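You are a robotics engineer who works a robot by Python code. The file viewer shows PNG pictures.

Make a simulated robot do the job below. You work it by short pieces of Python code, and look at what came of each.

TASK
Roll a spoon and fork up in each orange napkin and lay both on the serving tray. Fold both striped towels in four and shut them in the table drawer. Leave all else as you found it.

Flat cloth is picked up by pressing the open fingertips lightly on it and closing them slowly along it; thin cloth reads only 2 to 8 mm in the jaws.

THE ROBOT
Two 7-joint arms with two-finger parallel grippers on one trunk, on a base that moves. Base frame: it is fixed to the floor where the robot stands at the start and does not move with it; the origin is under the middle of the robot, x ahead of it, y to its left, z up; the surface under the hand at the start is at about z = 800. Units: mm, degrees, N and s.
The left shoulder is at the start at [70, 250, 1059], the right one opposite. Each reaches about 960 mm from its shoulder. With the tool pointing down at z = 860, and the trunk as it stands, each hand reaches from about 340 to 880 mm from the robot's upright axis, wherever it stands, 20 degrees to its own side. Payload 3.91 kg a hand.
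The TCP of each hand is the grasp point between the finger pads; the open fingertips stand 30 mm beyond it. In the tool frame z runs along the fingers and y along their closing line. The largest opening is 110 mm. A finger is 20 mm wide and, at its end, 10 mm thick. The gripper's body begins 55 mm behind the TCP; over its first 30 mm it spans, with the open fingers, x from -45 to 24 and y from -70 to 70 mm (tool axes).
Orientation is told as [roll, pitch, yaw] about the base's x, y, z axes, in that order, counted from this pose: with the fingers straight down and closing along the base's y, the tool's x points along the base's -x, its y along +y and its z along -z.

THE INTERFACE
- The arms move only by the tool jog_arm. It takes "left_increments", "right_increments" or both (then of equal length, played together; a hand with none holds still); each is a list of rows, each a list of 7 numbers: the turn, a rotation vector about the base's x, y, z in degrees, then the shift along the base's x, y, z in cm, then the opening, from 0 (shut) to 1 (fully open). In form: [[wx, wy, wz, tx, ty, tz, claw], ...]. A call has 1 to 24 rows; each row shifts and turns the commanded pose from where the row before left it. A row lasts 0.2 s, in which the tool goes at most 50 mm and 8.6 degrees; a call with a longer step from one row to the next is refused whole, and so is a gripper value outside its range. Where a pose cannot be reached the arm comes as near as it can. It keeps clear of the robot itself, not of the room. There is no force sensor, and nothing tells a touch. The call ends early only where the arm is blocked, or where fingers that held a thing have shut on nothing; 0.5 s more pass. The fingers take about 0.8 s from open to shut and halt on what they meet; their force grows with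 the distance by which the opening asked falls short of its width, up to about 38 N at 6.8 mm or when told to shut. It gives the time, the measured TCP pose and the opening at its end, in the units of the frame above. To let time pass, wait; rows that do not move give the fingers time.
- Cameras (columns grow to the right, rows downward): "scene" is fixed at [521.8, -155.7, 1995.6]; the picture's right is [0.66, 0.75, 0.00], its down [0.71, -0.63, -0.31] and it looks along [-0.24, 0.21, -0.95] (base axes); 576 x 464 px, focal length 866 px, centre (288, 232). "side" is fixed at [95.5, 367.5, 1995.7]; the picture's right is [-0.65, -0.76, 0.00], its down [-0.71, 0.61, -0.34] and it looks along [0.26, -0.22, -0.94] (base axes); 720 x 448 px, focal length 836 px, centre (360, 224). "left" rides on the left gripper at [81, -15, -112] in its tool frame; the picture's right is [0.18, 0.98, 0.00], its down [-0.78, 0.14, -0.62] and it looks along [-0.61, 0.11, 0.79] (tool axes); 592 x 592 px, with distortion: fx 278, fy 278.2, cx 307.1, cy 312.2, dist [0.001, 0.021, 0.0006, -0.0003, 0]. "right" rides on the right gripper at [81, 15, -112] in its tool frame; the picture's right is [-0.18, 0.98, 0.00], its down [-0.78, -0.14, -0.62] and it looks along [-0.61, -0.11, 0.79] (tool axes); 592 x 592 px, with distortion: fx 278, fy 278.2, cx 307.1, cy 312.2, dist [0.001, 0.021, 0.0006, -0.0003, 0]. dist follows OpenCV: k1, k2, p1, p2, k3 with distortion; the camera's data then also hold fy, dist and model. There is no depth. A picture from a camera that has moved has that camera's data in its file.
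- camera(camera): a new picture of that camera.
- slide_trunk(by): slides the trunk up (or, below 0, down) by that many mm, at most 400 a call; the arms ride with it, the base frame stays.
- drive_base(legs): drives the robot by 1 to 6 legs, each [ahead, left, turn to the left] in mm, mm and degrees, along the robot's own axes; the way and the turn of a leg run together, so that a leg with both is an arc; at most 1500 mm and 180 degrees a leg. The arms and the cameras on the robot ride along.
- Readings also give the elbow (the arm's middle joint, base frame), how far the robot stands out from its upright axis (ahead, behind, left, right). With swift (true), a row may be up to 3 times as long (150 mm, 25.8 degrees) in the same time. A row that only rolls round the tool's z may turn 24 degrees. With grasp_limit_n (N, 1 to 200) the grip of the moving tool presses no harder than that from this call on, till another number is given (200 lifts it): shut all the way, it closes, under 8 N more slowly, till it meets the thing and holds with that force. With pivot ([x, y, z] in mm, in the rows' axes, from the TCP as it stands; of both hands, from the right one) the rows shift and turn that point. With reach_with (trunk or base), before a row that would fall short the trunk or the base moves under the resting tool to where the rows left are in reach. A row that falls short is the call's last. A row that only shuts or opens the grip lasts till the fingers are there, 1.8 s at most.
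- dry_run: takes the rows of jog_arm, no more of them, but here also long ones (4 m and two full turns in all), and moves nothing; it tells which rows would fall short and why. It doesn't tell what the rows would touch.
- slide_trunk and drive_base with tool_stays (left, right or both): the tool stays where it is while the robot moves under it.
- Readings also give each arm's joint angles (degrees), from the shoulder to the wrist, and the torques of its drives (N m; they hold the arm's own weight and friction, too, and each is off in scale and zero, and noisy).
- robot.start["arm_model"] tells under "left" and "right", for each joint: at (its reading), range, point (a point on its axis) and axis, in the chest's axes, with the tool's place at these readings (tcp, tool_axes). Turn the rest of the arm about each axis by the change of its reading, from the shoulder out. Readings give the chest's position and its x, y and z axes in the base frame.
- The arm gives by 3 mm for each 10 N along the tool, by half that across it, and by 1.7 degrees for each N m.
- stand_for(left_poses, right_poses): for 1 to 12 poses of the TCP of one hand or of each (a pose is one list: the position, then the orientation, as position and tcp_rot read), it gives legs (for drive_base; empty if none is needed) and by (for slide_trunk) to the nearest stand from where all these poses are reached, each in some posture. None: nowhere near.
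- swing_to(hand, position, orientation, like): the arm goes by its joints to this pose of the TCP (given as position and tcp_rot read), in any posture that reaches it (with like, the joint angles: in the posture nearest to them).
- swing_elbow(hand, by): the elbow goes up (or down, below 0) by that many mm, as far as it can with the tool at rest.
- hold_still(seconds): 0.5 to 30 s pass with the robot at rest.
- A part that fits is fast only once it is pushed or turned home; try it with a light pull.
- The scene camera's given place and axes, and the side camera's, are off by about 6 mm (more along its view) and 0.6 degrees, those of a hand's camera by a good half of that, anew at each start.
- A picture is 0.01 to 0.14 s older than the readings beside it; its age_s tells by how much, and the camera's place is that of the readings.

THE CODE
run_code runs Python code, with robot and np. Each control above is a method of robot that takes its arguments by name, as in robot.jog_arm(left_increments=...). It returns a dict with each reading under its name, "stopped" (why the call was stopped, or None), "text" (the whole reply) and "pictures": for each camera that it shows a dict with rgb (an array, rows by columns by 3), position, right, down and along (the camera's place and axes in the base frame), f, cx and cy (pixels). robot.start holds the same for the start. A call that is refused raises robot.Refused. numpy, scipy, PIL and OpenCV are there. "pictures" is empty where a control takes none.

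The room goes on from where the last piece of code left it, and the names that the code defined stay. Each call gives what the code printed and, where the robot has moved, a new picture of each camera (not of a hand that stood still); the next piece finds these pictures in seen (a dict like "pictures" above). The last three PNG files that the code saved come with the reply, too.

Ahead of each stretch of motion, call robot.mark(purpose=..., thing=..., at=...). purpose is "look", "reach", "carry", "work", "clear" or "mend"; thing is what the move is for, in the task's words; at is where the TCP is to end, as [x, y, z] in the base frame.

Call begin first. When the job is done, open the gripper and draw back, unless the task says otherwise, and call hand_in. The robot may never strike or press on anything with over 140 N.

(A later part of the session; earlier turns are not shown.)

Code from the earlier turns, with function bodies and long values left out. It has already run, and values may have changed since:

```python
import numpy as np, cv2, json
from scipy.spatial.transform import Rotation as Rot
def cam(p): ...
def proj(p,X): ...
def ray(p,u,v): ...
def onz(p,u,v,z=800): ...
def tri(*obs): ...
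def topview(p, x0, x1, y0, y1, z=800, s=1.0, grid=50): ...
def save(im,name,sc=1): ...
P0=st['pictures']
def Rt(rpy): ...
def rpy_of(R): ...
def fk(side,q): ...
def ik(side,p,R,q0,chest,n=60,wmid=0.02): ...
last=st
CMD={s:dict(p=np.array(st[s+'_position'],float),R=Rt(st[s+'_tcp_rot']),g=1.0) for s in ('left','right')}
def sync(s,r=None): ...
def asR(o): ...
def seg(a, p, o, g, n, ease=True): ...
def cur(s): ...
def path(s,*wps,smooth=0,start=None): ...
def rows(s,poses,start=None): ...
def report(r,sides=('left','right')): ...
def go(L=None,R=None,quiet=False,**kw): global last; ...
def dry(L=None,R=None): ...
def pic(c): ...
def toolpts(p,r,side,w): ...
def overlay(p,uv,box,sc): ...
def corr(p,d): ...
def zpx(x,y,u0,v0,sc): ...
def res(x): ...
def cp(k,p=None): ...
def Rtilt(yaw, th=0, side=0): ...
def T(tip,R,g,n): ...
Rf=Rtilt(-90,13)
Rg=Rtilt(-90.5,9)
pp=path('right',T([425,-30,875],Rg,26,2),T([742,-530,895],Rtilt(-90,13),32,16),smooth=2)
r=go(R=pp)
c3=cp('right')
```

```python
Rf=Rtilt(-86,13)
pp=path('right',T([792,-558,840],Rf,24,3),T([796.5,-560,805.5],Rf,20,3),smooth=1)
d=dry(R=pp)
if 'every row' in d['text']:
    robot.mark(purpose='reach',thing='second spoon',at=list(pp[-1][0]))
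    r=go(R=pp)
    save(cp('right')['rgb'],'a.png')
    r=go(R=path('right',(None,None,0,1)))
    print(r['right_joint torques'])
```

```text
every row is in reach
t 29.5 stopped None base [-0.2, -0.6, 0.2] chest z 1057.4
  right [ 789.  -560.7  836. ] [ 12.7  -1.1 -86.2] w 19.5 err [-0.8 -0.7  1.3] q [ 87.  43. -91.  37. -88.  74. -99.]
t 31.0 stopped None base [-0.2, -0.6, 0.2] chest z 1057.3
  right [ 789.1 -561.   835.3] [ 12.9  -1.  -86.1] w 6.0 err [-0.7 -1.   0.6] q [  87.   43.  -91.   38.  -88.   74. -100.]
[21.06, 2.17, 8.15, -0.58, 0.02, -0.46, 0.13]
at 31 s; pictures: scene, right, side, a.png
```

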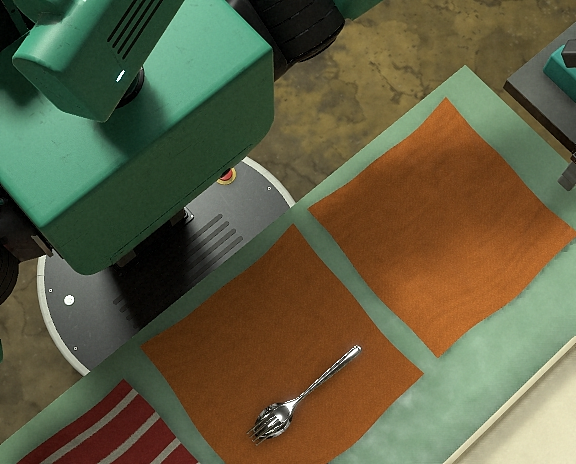

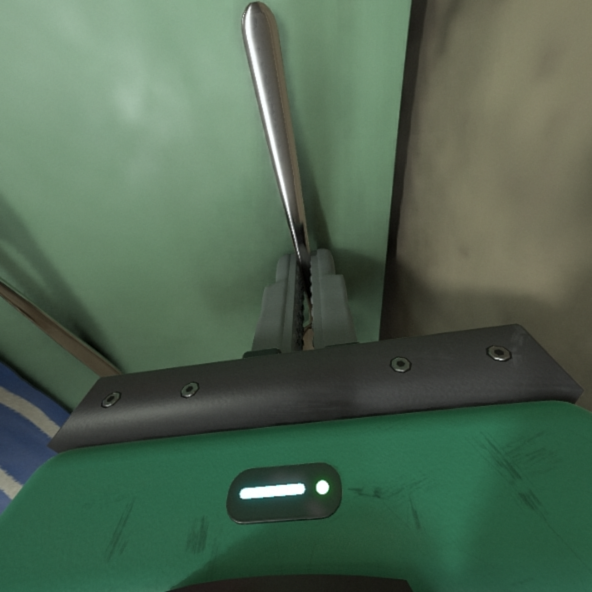

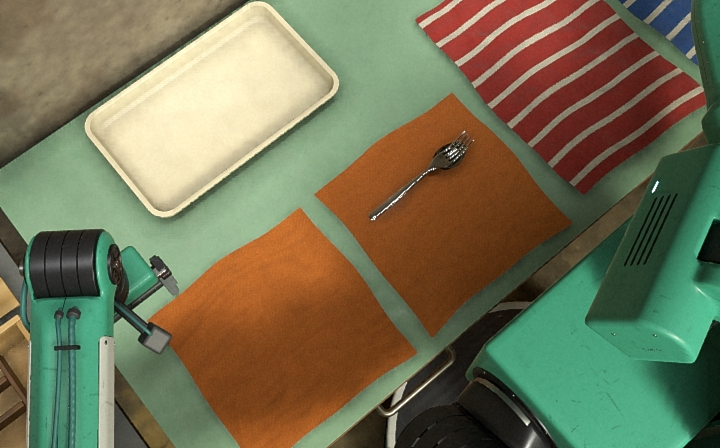

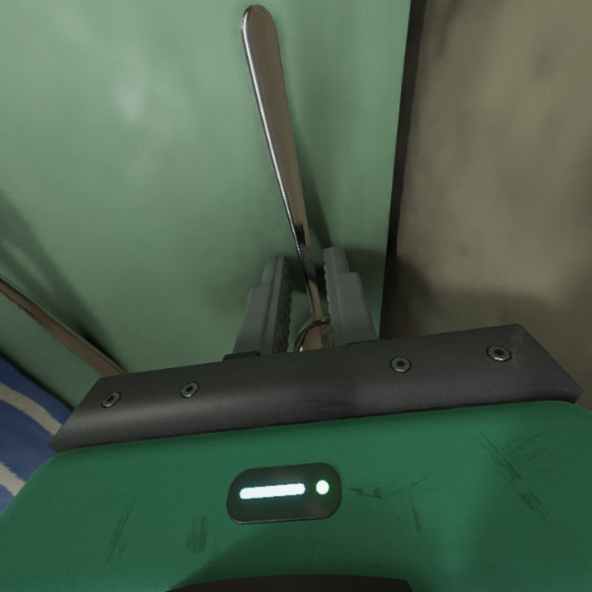

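```python
Rg=Rtilt(-91.5,7)
pp=path('right',T([775,-540,868],Rf,None,3),T([440,250,870],Rg,None,24),T([425.5,282,812],Rg,None,3),smooth=2)
pl=path('left',([480,490,1060],[0,0,-90],60,16))
pl=pl+[pl[-1]]*(len(pp)-len(pl))
dry(L=pl[1::2],R=pp[1::2])
```

```text
every row is in reach
at 31 s; pictures: scene, side
```

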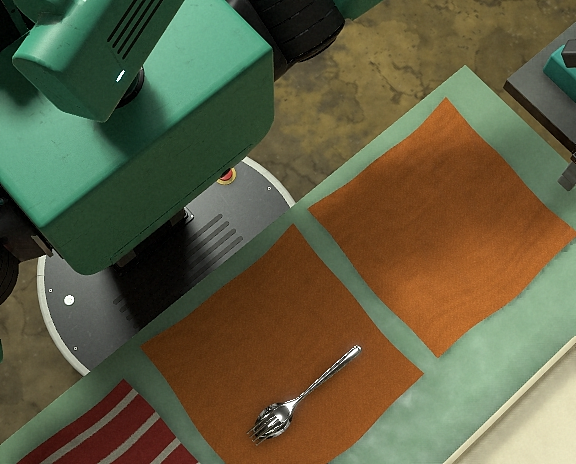

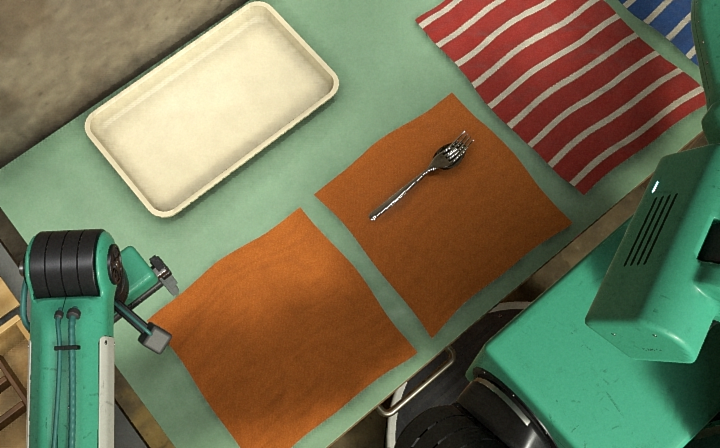

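```python
robot.mark(purpose='carry',thing='second spoon',at=[422,282,838])
pp=path('right',T([775,-540,868],Rf,None,3),T([440,250,870],Rg,None,24),T([425.5,282,808],Rg,None,4),smooth=2)
r=go(L=pl,R=pp)
if not r['stopped'] and r['right_gripper_width']>2:
    r=go(R=path('right',(None,None,22,2)))
```

```text
t 39.3 stopped None base [-0.2, -0.6, 0.2] chest z 1057.6
  left [ 478.6  489.8 1061.1] [  0.1  -0.3 -89.8] w 60.0 err [-1.4 -0.2  1.1] q [ 140.   75. -119.  104.  106. -106.  -62.]
  right [420.1 281.3 838.9] [  6.8   0.  -91.7] w 6.0 err [-1.7 -0.7  1.1] q [ 92. -21. -96.  79. -94.  85.  12.]
t 40.3 stopped None base [-0.2, -0.6, 0.2] chest z 1057.6
  right [419.9 280.8 838.8] [  7.    0.3 -91.7] w 21.9 err [-1.9 -1.2  1. ] q [ 92. -21. -96.  79. -94.  85.  12.]
at 40 s; pictures: scene, right, left, side
```

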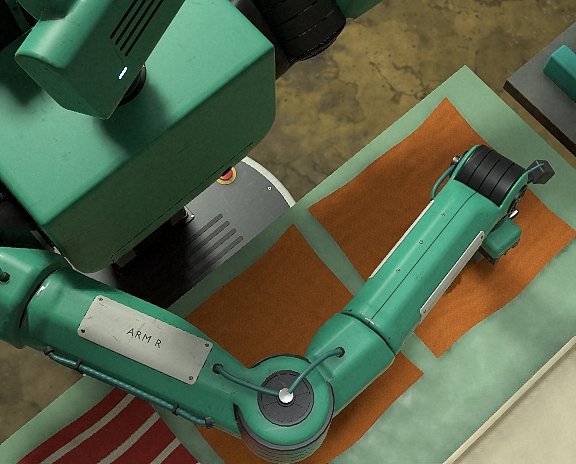

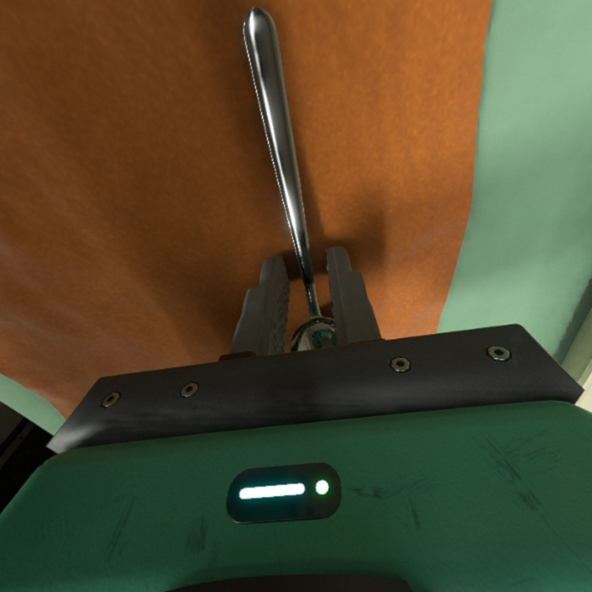

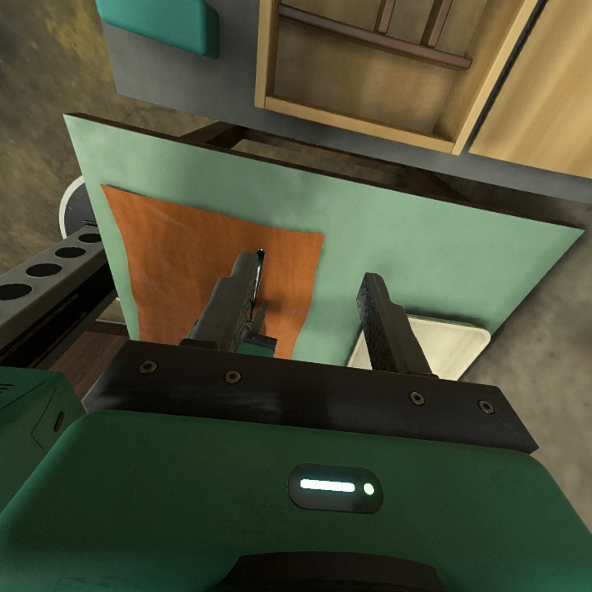

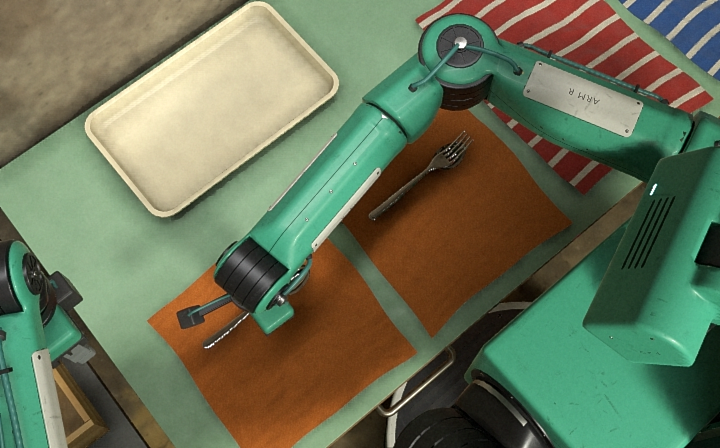

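```python
def yawpath(poses,R_from,dyaw,R_to,i0,i1):
    # turn about z by dyaw between rows i0..i1, blending the tilt to R_to
    Rz=lambda a:Rot.from_euler('z',a,degrees=True).as_matrix()
    dv=Rot.from_matrix((Rz(dyaw)@R_from).T@R_to).as_rotvec();out=[]
    for i,(p,_,g) in enumerate(poses):
        t=np.clip((i+1-i0)/(i1-i0),0,1)
        out.append((p,Rz(dyaw*t)@R_from@Rot.from_rotvec(dv*t).as_matrix(),g))
    return out
Rf=Rtilt(93.8,0)
pp=path('right',([424,278,900],None,26,2),([660,-535,900],None,28,22),([666.5,-544,868],None,28,2),smooth=2)
pp=yawpath(pp,cur('right')[1],-174.7,Rf,2,25)
d=dry(R=pp[1::2])
if 'every row' in d['text']:
    robot.mark(purpose='reach',thing='second fork',at=[666,-544,868])
    r=go(R=pp)
    c3=cp('right')
    save(topview(c3,600,740,-680,-420,z=812,s=4,grid=20),'a.png')
    save(topview(cp('side'),330,530,110,460,z=808,s=4,grid=50),'b.png')
```

```text
every row is in reach
t 46.8 stopped None base [-0.2, -0.6, 0.2] chest z 1057.8
  right [ 664.6 -545.4  868.5] [ 0.2 -0.2 93.6] w 26.1 err [-1.9 -1.4  0.5] q [ 94.  59. -96.  68. -87.  88.  95.]
at 47 s; pictures: scene, right, side, a.png, b.png
```

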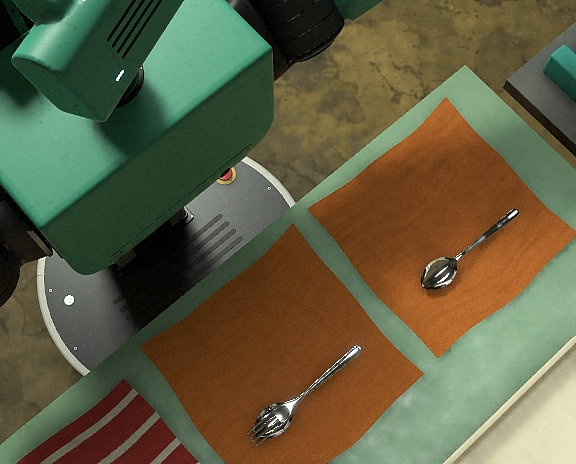

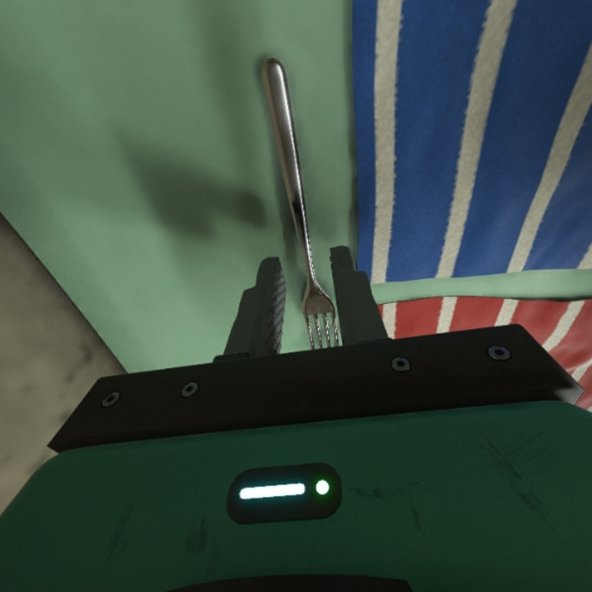

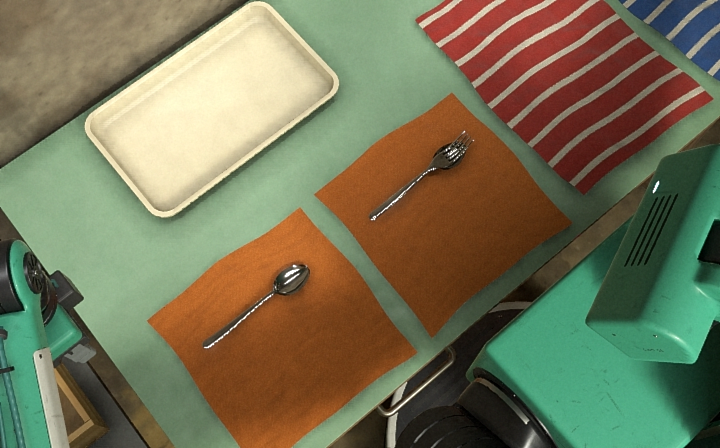

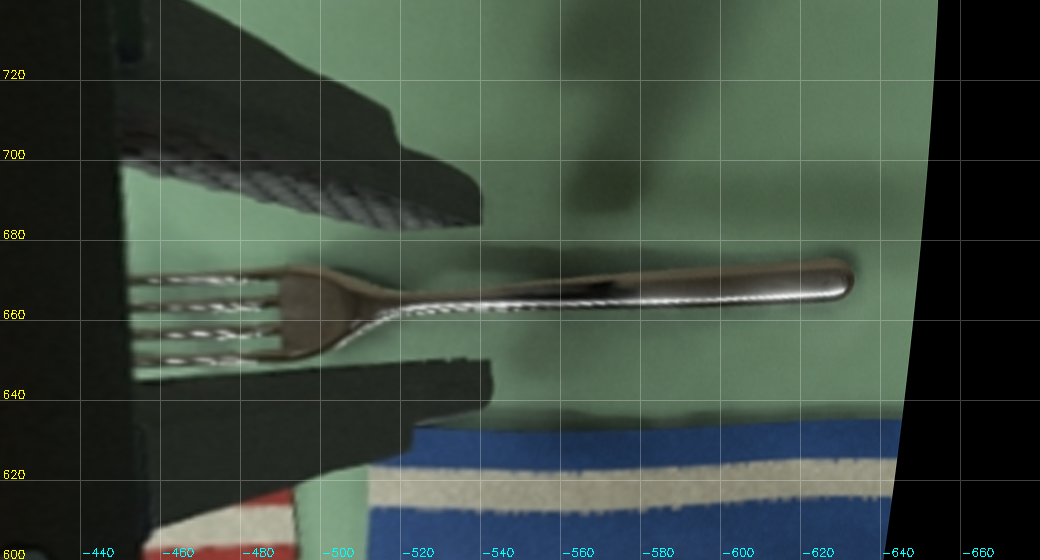

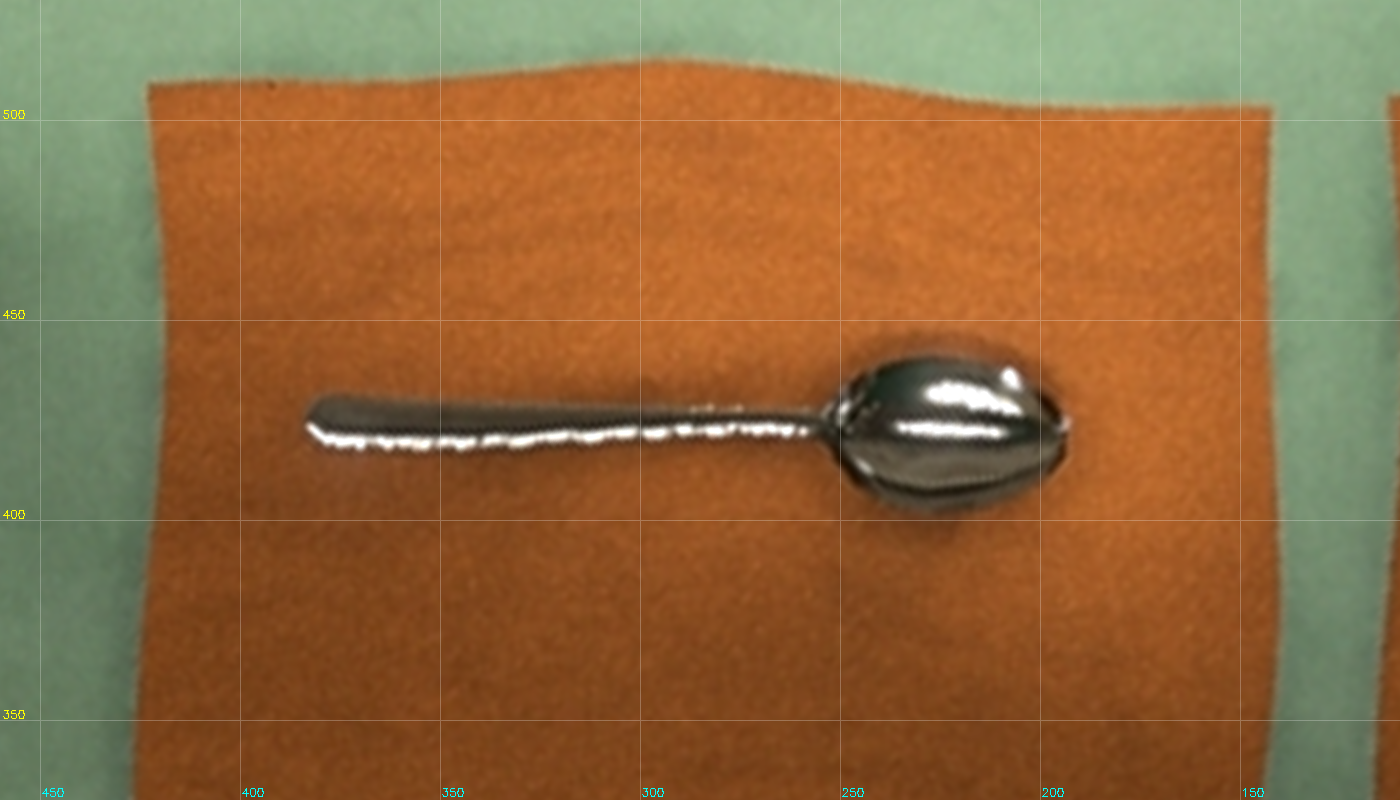

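```python
robot.mark(purpose='reach',thing='second fork',at=[666,-541,835])
r=go(R=path('right',([666.5,-541,834.5],[0,0,93.5],20,3)),quiet=True)
r=go(R=path('right',(None,None,0,1)))
save(cp('right')['rgb'],'a.png')
if r['right_gripper_width']>2:
    robot.mark(purpose='carry',thing='second fork',at=[425,285,858])
    pp=path('right',([660,-530,905],None,None,3),([435,255,905],None,None,23),([425,285.5,858],None,None,4),smooth=2)
    pp=yawpath(pp,cur('right')[1],175.5,Rtilt(-91,0),2,27)
    r=go(R=pp)
    save(topview(cp('side'),330,530,110,460,z=815,s=4,grid=50),'b.png')
    save(topview(cp('scene'),330,530,110,460,z=815,s=4,grid=50),'c.png')
```

```text
t 49.6 stopped None base [-0.2, -0.6, 0.2] chest z 1057.8
  right [ 663.9 -542.1  835.3] [-0.2 -0.1 93.2] w 6.6 err [-2.6 -1.1  0.8] q [ 91.  59. -96.  68. -88.  85.  96.]
t 57.3 stopped None base [-0.2, -0.6, 0.2] chest z 1057.8
  right [423.5 284.7 858.5] [  0.2  -0.2 -91.2] w 6.6 err [-1.5 -0.8  0.5] q [ 92. -21. -93.  75. -88.  87.   7.]
at 57 s; pictures: scene, right, side, a.png, b.png, c.png
```

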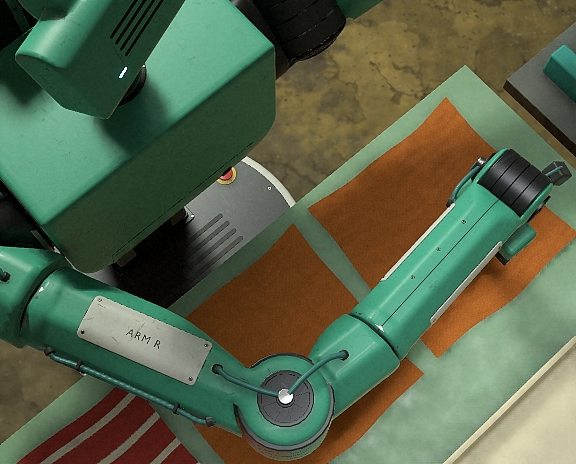

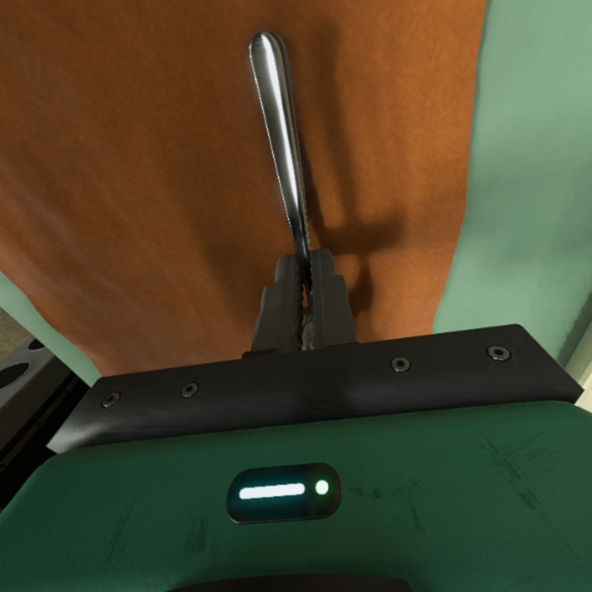

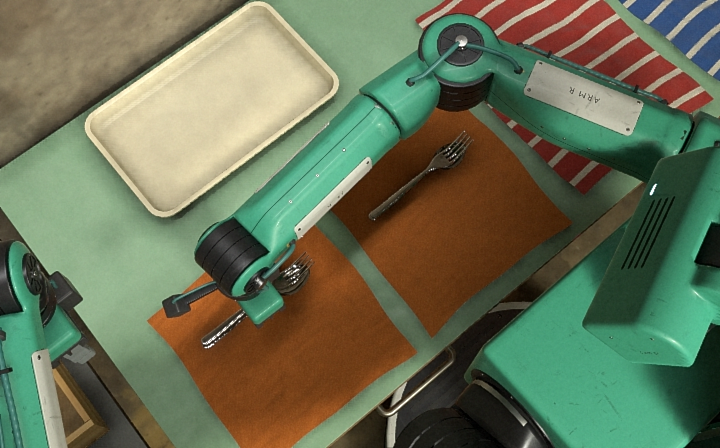

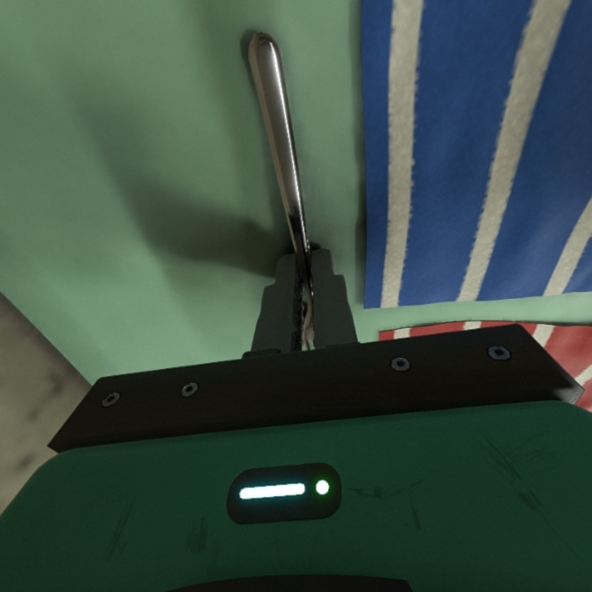

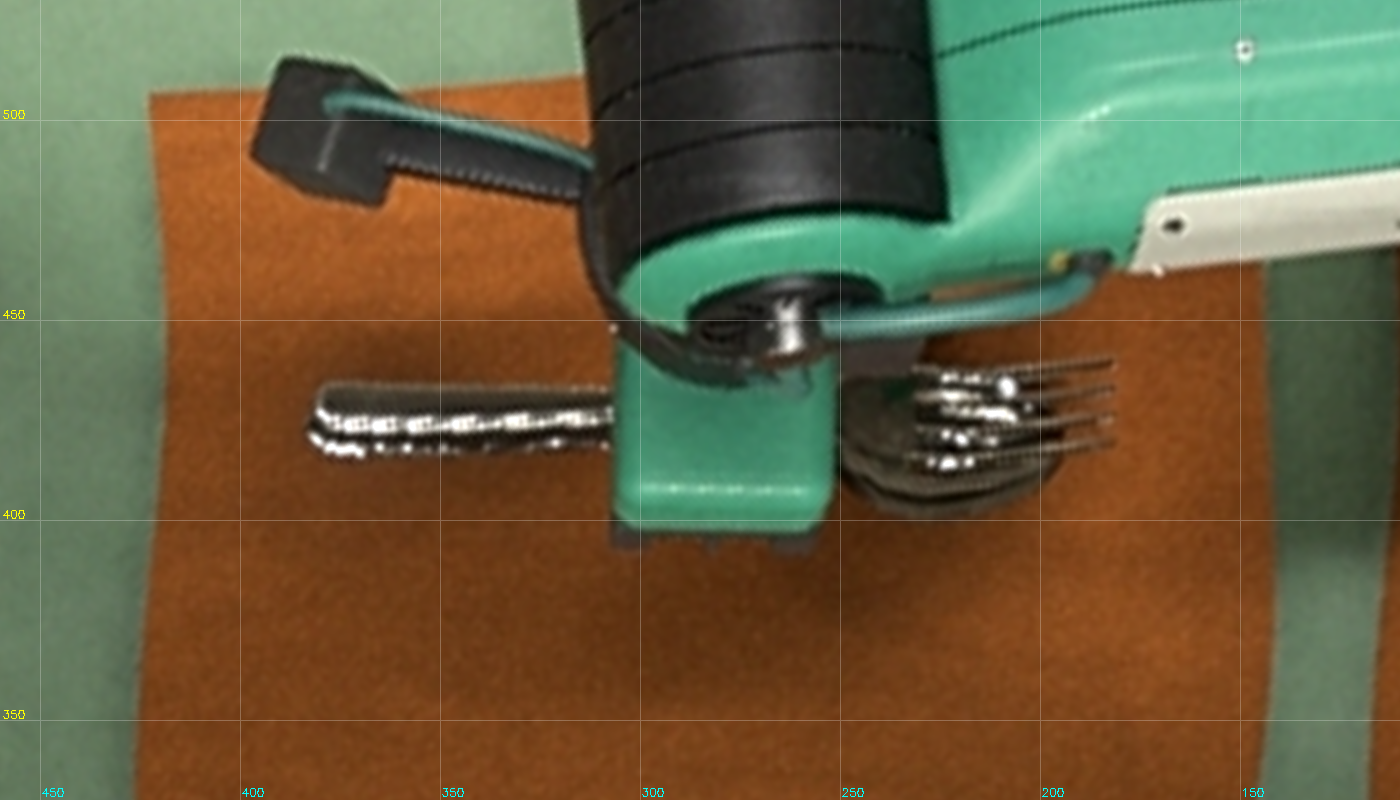

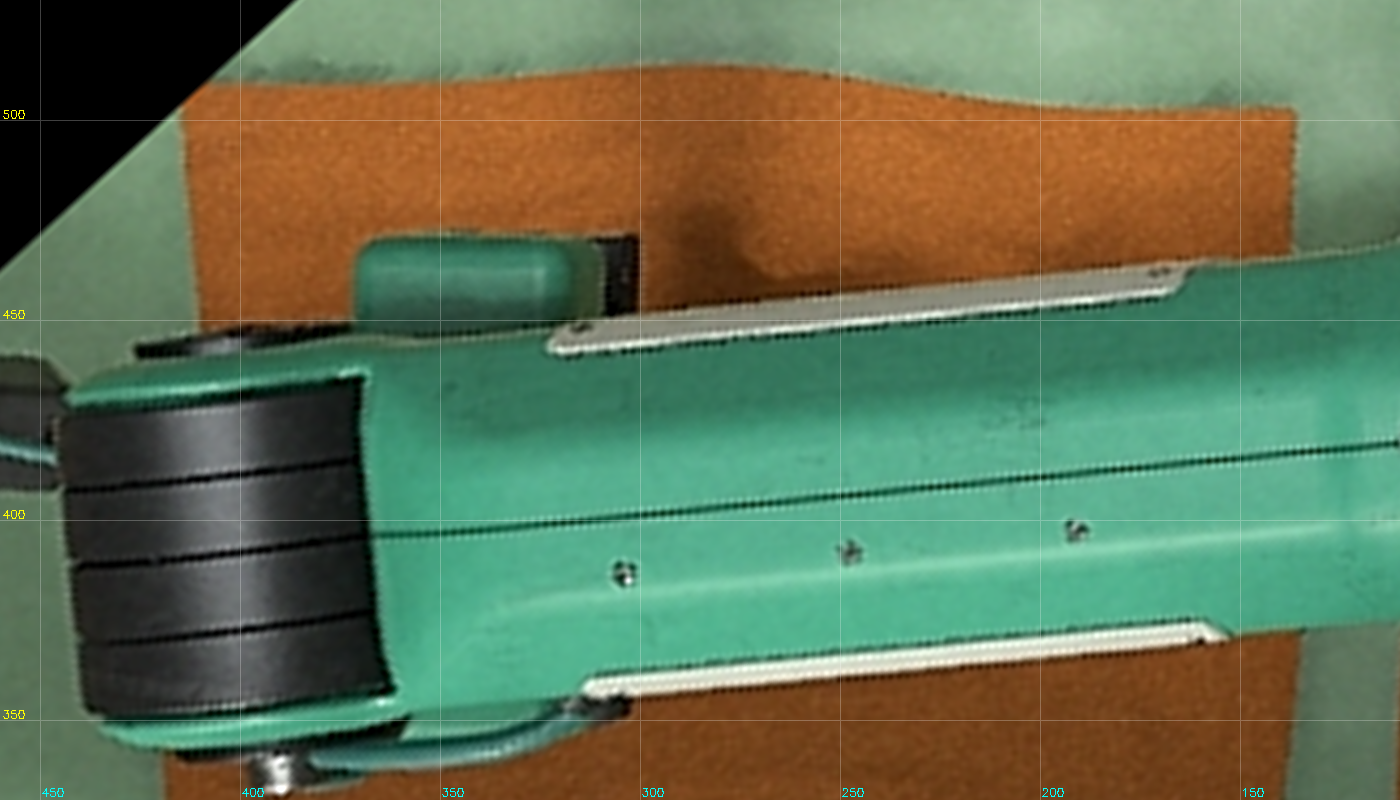

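```python
def RL(th,lean=8,yaw=0): return Rot.from_euler('z',yaw,degrees=True).as_matrix()@Rtilt(-90,th,-lean)
def RR(th,lean=8,yaw=0): return Rot.from_euler('z',yaw,degrees=True).as_matrix()@Rtilt(90,th,lean)
qL0=np.array(last['left_joint angles']);qR0=np.array([92,25,-94,110,-91,86,150.])
for bx,by in ((-120,130),(-200,130),(-150,-27)):
  chest=np.array([3.7+bx,by,1058.])
  print('base',bx,by)
  for yc in (-27,285):
    if by==-27 and yc==285: continue
    ql,qr=qL0,qR0
    for x,th,y in ((495,0,yc),(430,-25,yc),(420,30,yc),(400,60,yc),(690,30,132),(780,30,132)):
        o=[]
        for s,Rm,dy in (('left',RL(th),70),('right',RR(th),-70)):
            p=np.array([x,y+dy,808])-30*Rm[:,2]
            q,ep,er,pts=ik(s,p,Rm,ql if s=='left' else qr,chest,n=40)
            if s=='left':ql=q
            else:qr=q
            o.append(f"{q.round(0)} {ep:.0f} {er:.0f} ez{pts[3][2]:.0f}")
        print(y,x,th,' | '.join(o))
```

```text
base -120 130
-27 495 0 [  93.    7. -100.   78.   98.  -74.  -21.] 0 0 ez1080 | [ 89.  46. -94.  96. -86.  80. 139.] 0 0 ez1053
-27 430 -25 [ 85.   6. -91.  71. 112. -90. -24.] 0 0 ez1025 | [  94.   43. -103.   90.  -64.   91.  136.] 0 0 ez1074
-27 420 30 [  92.   11. -102.  110.   57.  -76.   14.] 0 0 ez1073 | [  75.   61.  -84.  129. -126.   71.  160.] 0 0 ez1005
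-27 400 60 [  86.    6. -111.  119.   19.  -96.   27.] 0 0 ez1027 | [  10.   49.  -30.  141. -163.   70.  144.] 31 10 ez796
132 690 30 [ 87.  21. -96.  71.  70. -58. -35.] 0 0 ez1041 | [  69.   17.  -63.   70. -132.   75.  135.] 0 0 ez930
132 780 30 [ 83.   7. -84.  39.  73. -58. -57.] 0 0 ez1014 | [  80.    6.  -76.   39. -115.   61.  122.] 0 0 ez998
285 495 0 [  95.   46. -102.   96.   98.  -75.  -42.] 0 0 ez1080 | [ 90.   8. -95.  77. -86.  77. 159.] 0 0 ez1058
285 430 -25 [ 89.  43. -97.  90. 113. -94. -43.] 0 0 ez1054 | [  93.    5. -104.   71.  -56.   83.  152.] 0 0 ez1077
285 420 30 [ 82.  62. -92. 129.  55. -67. -18.] 0 0 ez1031 | [  61.    9.  -71.  110. -145.  101.  170.] 0 0 ez870
285 400 60 [ 60.  66. -88. 141.   2. -66.  -1.] 0 0 ez970 | [  62.   11.  -90.  120. -163.  100.  171.] 48 19 ez874
132 690 30 [ 79.  21. -82.  71.  61. -66. -39.] 0 0 ez993 | [  76.   19.  -76.   70. -123.   69.  139.] 0 0 ez972
132 780 30 [ 80.   7. -76.  39.  66. -61. -59.] 0 0 ez999 | [  82.    6.  -82.   39. -110.   59.  122.] 0 0 ez1008
base -200 130
-27 495 0 [ 91.   1. -97.  57.  99. -78. -35.] 0 0 ez1062 | [ 89.  38. -94.  77. -83.  81. 129.] 0 0 ez1053
-27 430 -25 [ 85.  -2. -89.  47. 110. -97. -38.] 0 0 ez1024 | [  93.   33. -104.   70.  -63.   95.  127.] 0 0 ez1070
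-27 420 30 [ 90.  11. -99.  97.  58. -72.   1.] 0 0 ez1054 | [  80.   55.  -88.  115. -121.   66.  154.] 0 0 ez1017
-27 400 60 [  81.   11. -104.  109.   16.  -86.   15.] 0 0 ez995 | [  27.   50.  -41.  129. -163.   65.  147.] 15 5 ez828
132 690 30 [ 84.  10. -88.  44.  74. -58. -54.] 0 0 ez1020 | [  78.    7.  -70.   44. -122.   64.  123.] 0 0 ez980
132 780 30 [ 83.  -1. -86.  20.  81. -54. -70.] 60 1 ez1011 | [  81.   -2.  -76.   20. -111.   56.  110.] 60 1 ez1003
285 495 0 [  93.   37. -100.   77.  100.  -78.  -51.] 0 0 ez1072 | [ 89.   1. -94.  57. -84.  80. 145.] 0 0 ez1050
285 430 -25 [ 89.  34. -97.  70. 113. -98. -52.] 0 0 ez1051 | [ 89.  -3. -99.  47. -60.  93. 140.] 0 0 ez1049
285 420 30 [ 83.  55. -92. 115.  60. -64. -25.] 0 0 ez1031 | [  71.   10.  -77.   97. -136.   88.  168.] 0 0 ez933
285 400 60 [ 64.  61. -86. 129.   9. -60.  -5.] 0 0 ez969 | [  65.   12.  -87.  110. -163.   89.  171.] 37 13 ez891
132 690 30 [ 81.   9. -81.  44.  68. -60. -55.] 0 0 ez1004 | [  81.    9.  -80.   44. -113.   60.  125.] 0 0 ez1003
132 780 30 [ 82.  -1. -81.  20.  75. -55. -70.] 60 1 ez1007 | [  82.   -1.  -83.   20. -103.   55.  111.] 61 1 ez1008
base -150 -27
-27 495 0 [  94.   26. -101.   85.   99.  -74.  -32.] 0 0 ez1081 | [ 90.  26. -95.  85. -85.  78. 149.] 0 0 ez1057
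-27 430 -25 [ 87.  24. -94.  78. 114. -92. -34.] 0 0 ez1040 | [  94.   22. -104.   78.  -59.   87.  143.] 0 0 ez1078
-27 420 30 [ 88.  35. -98. 120.  54. -73.  -1.] 0 0 ez1044 | [  66.   34.  -74.  119. -134.   88.  167.] 0 0 ez926
-27 400 60 [ 72.  36. -99. 131.   6. -86.   8.] 0 0 ez955 | [  58.   36.  -84.  132. -163.   87.  171.] 47 15 ez885
132 690 30 [ 84.  33. -88.  67.  75. -57. -54.] 0 0 ez1022 | [  81.   -5.  -82.   42. -119.   63.  139.] 0 0 ez1004
132 780 30 [ 82.  15. -78.  30.  78. -58. -78.] 0 0 ez1011 | [  82.  -13.  -86.   20. -109.   56.  125.] 57 1 ez1010
at 57 s; pictures: none, as the robot has not moved
```

```python
r=go(R=path('right',([425,285.5,847.5],None,None,2),(None,None,20,2)),quiet=True)
robot.mark(purpose='clear',thing='second fork',at=[440,240,925])
r=go(R=path('right',([425,283,885],None,26,2),([445,235,930],None,40,3),smooth=1))
lc=cp('left');sc=cp('scene');l0=cp('left',P0['left'])
print('nb table corner',tri((lc,118,92),(sc,504,82)))
print('wood box',tri((lc,255,106),(l0,429,172)),tri((lc,460,154),(l0,380,343)))
print('table corners',onz(lc,63,113),onz(lc,585,231))
save(lc['rgb'],'a.png',2)
save(sc['rgb'][0:200,400:],'b.png',5)
```

```text
t 59.7 stopped None base [-0.2, -0.6, 0.2] chest z 1057.8
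  right [443.2 234.  931. ] [  0.   -0.2 -91.1] w 40.2 err [-1.8 -1.   1. ] q [ 97. -13. -87.  81. -83.  92.   6.]
nb table corner (array([259.26162453, 531.26134175, 781.29981258]), [2.7, 2.7])
wood box (array([412.86411907, 549.73902505, 817.36468866]), [4.4, 4.4]) (array([612.10729771, 552.57319132, 870.74397819]), [1.6, 1.6])
table corners [205.12789058 503.19570723 800.        ] [855.99344379 492.19049054 800.        ]
at 60 s; pictures: scene, right, side, a.png, b.png
```

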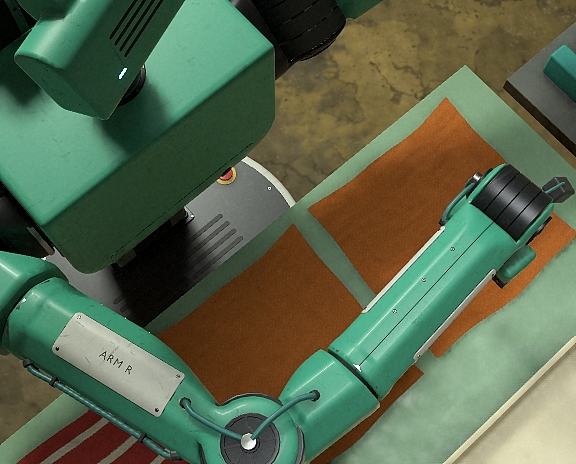

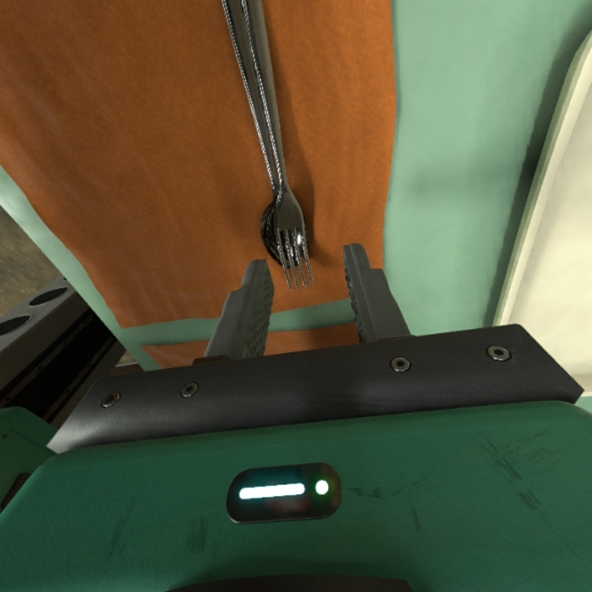

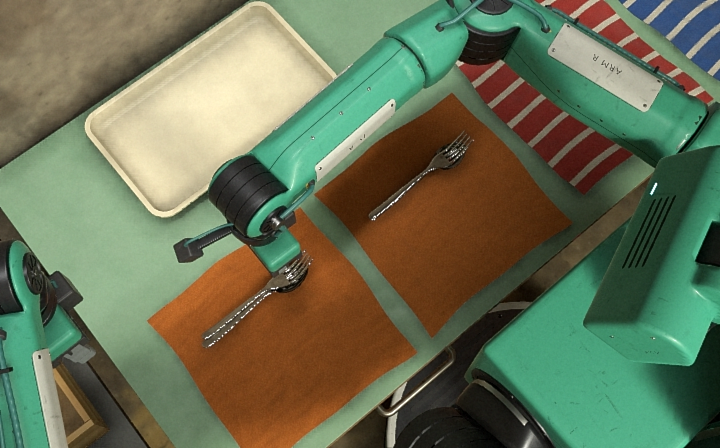

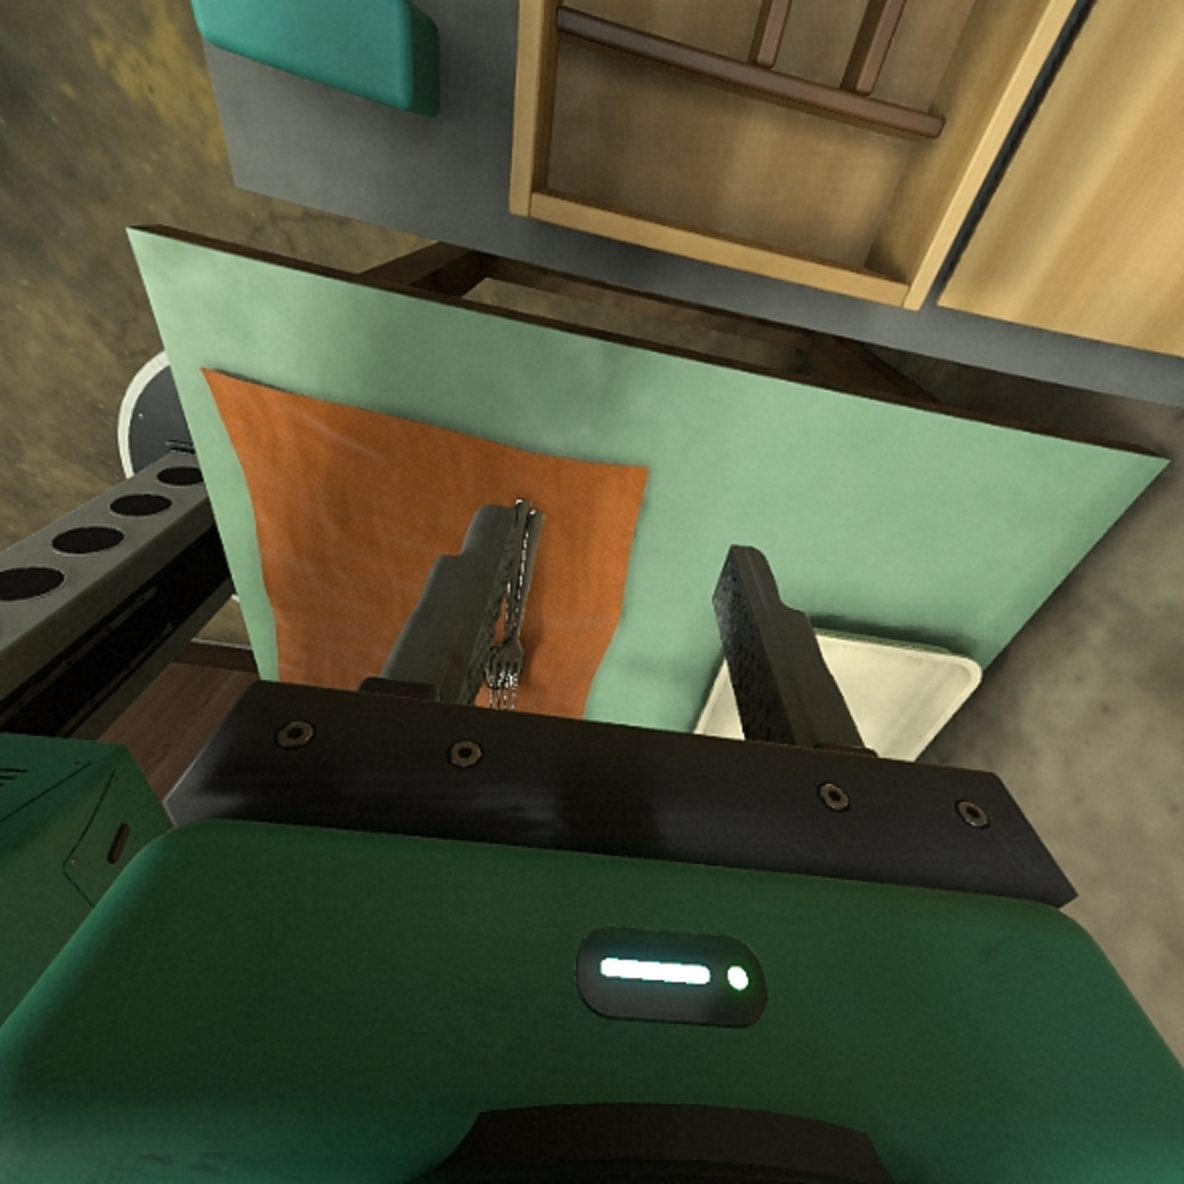

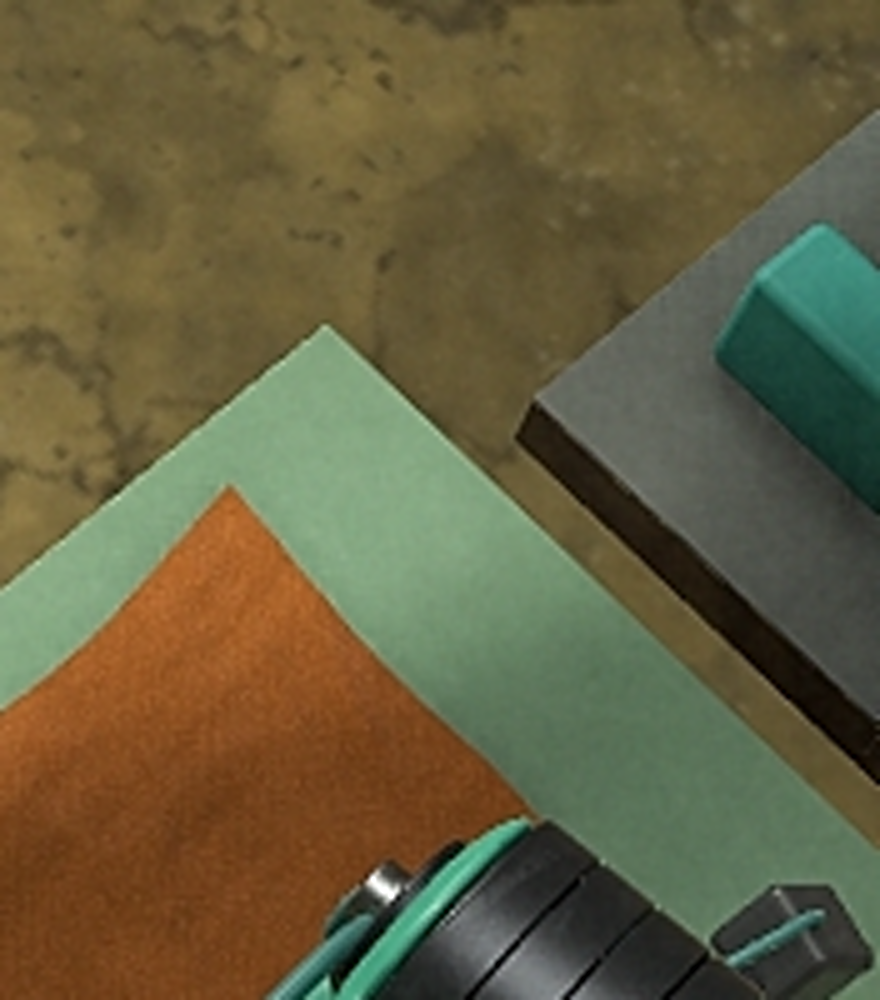

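```python
robot.mark(purpose='reach',thing='right napkin',at=[497,-98,900])
r=robot.drive_base(legs=[[-150,130,0]],tool_stays='both');last=r;report(r)
sync('left');sync('right')
ch=np.array(r['chest position'])
Rm=RR(0,8,-1.5);tp=np.array([495,-100,890])-30*Rm[:,2]
q,ep,er,pts=ik('right',tp,Rm,[92,40,-95,90,95,-78,-40],ch);print(q.round(),ep,er)
try:
    r=robot.swing_to(hand='right',position=[float(v) for v in tp],orientation=[float(v) for v in rpy_of(Rm)],like=[float(v) for v in q]);last=r
    CMD['right'].update(p=tp,R=Rm);report(r)
except robot.Refused as e: print('refused',e)
```

```text
t 64.4 stopped None base [-146.7, 132.7, -0.3] chest z 1057.7
  left [ 482.6  488.7 1060.9] [  0.2  -0.2 -90.1] w 60.0 err [ 2.6 -1.3  0.9] q [ 128.   48. -118.   85.  114.  -93.  -58.]
  right [446.1 234.2 930.8] [ -0.1  -0.2 -91.3] w 40.2 err [ 1.1 -0.8  0.8] q [ 96.   2. -88.  76. -85.  93. -15.]
[ 95.  44. -91.  90.  99. -87. -43.] 3.958686044479725e-13 5.503883247661448e-14
t 69.9 stopped None base [-146.7, 132.7, -0.3] chest z 1052.7
  left [ 482.6  487.9 1061.2] [  0.2  -0.2 -90.1] w 60.0 err [ 0.  -0.8  0.3] q [ 128.   48. -118.   84.  114.  -94.  -59.]
  right [ 495.1 -103.9  919.9] [ 0.  -8.  88.3] w 40.2 err [0.2 0.3 0.2] q [ 95.  44. -89.  90.  99. -89. -42.]
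at 70 s; pictures: scene, right, left, side
```

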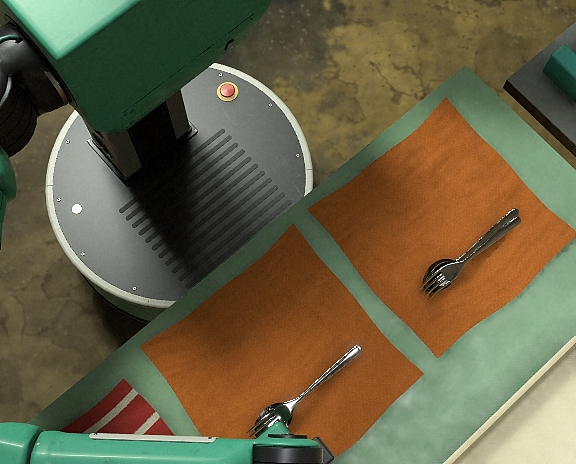

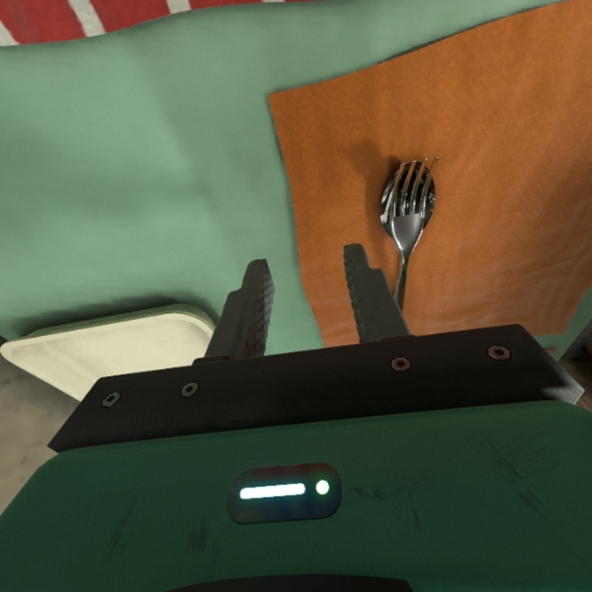

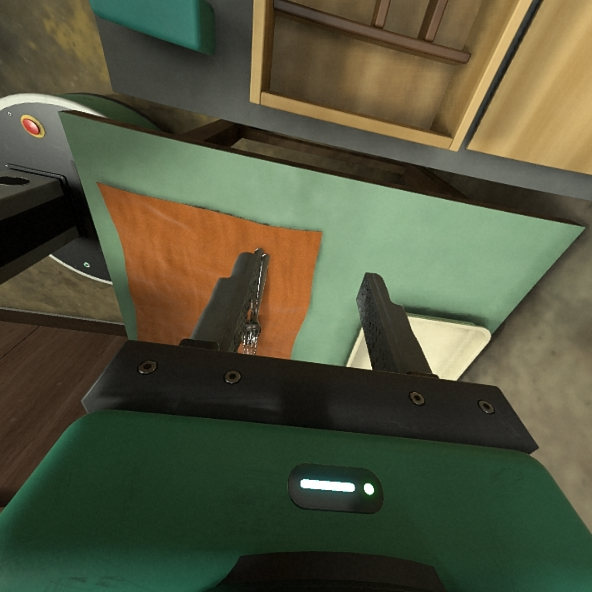

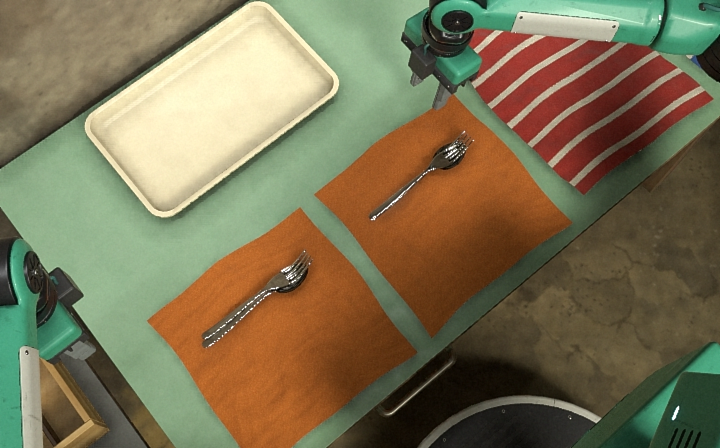

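```python
LEAN=2
def RL(th,lean=None,yaw=-1.5): return Rot.from_euler('z',yaw,degrees=True).as_matrix()@Rtilt(-90,th,-(LEAN if lean is None else lean))
def RR(th,lean=None,yaw=-1.5): return Rot.from_euler('z',yaw,degrees=True).as_matrix()@Rtilt(90,th,(LEAN if lean is None else lean))
pl=path('left',T([482,70,870],RL(0),36,13),T([478,42,812],RL(0),36,3),smooth=1)
pr=path('right',T([478,-102,860],RR(0),36,13),T([474,-102,812],RR(0),36,3),smooth=1)
d=dry(L=pl,R=pr)
if 'every row' in d['text']:
    robot.mark(purpose='reach',thing='right napkin',at=[474,-102,842])
    r=go(L=pl,R=pr)
    print(r['left_joint torques'],r['right_joint torques'])
    save(np.hstack([topview(cp('left'),380,540,-20,140,z=803,s=4,grid=20),topview(cp('right'),380,540,-200,-40,z=803,s=4,grid=20)]),'a.png')
```

```text
every row is in reach
t 74.3 stopped None base [-146.7, 132.7, -0.3] chest z 1053.1
  left [478.8  43.1 842.3] [  0.3  -1.8 -91.6] w 36.0 err [0.8 0.1 0.3] q [ 105.    0. -116.   73.  114.  -69.  -26.]
  right [ 474.8 -103.1  841.7] [-0.1 -2.  88.5] w 37.2 err [ 0.8 -0.1 -0.3] q [ 91.  44. -94.  95.  91. -85. -37.]
[25.3, 1.22, 7.83, -3.17, -0.08, -0.06, 0.0] [18.58, 1.47, 14.03, -0.31, -0.15, -0.17, 0.0]
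at 74 s; pictures: scene, right, left, side, a.png
```

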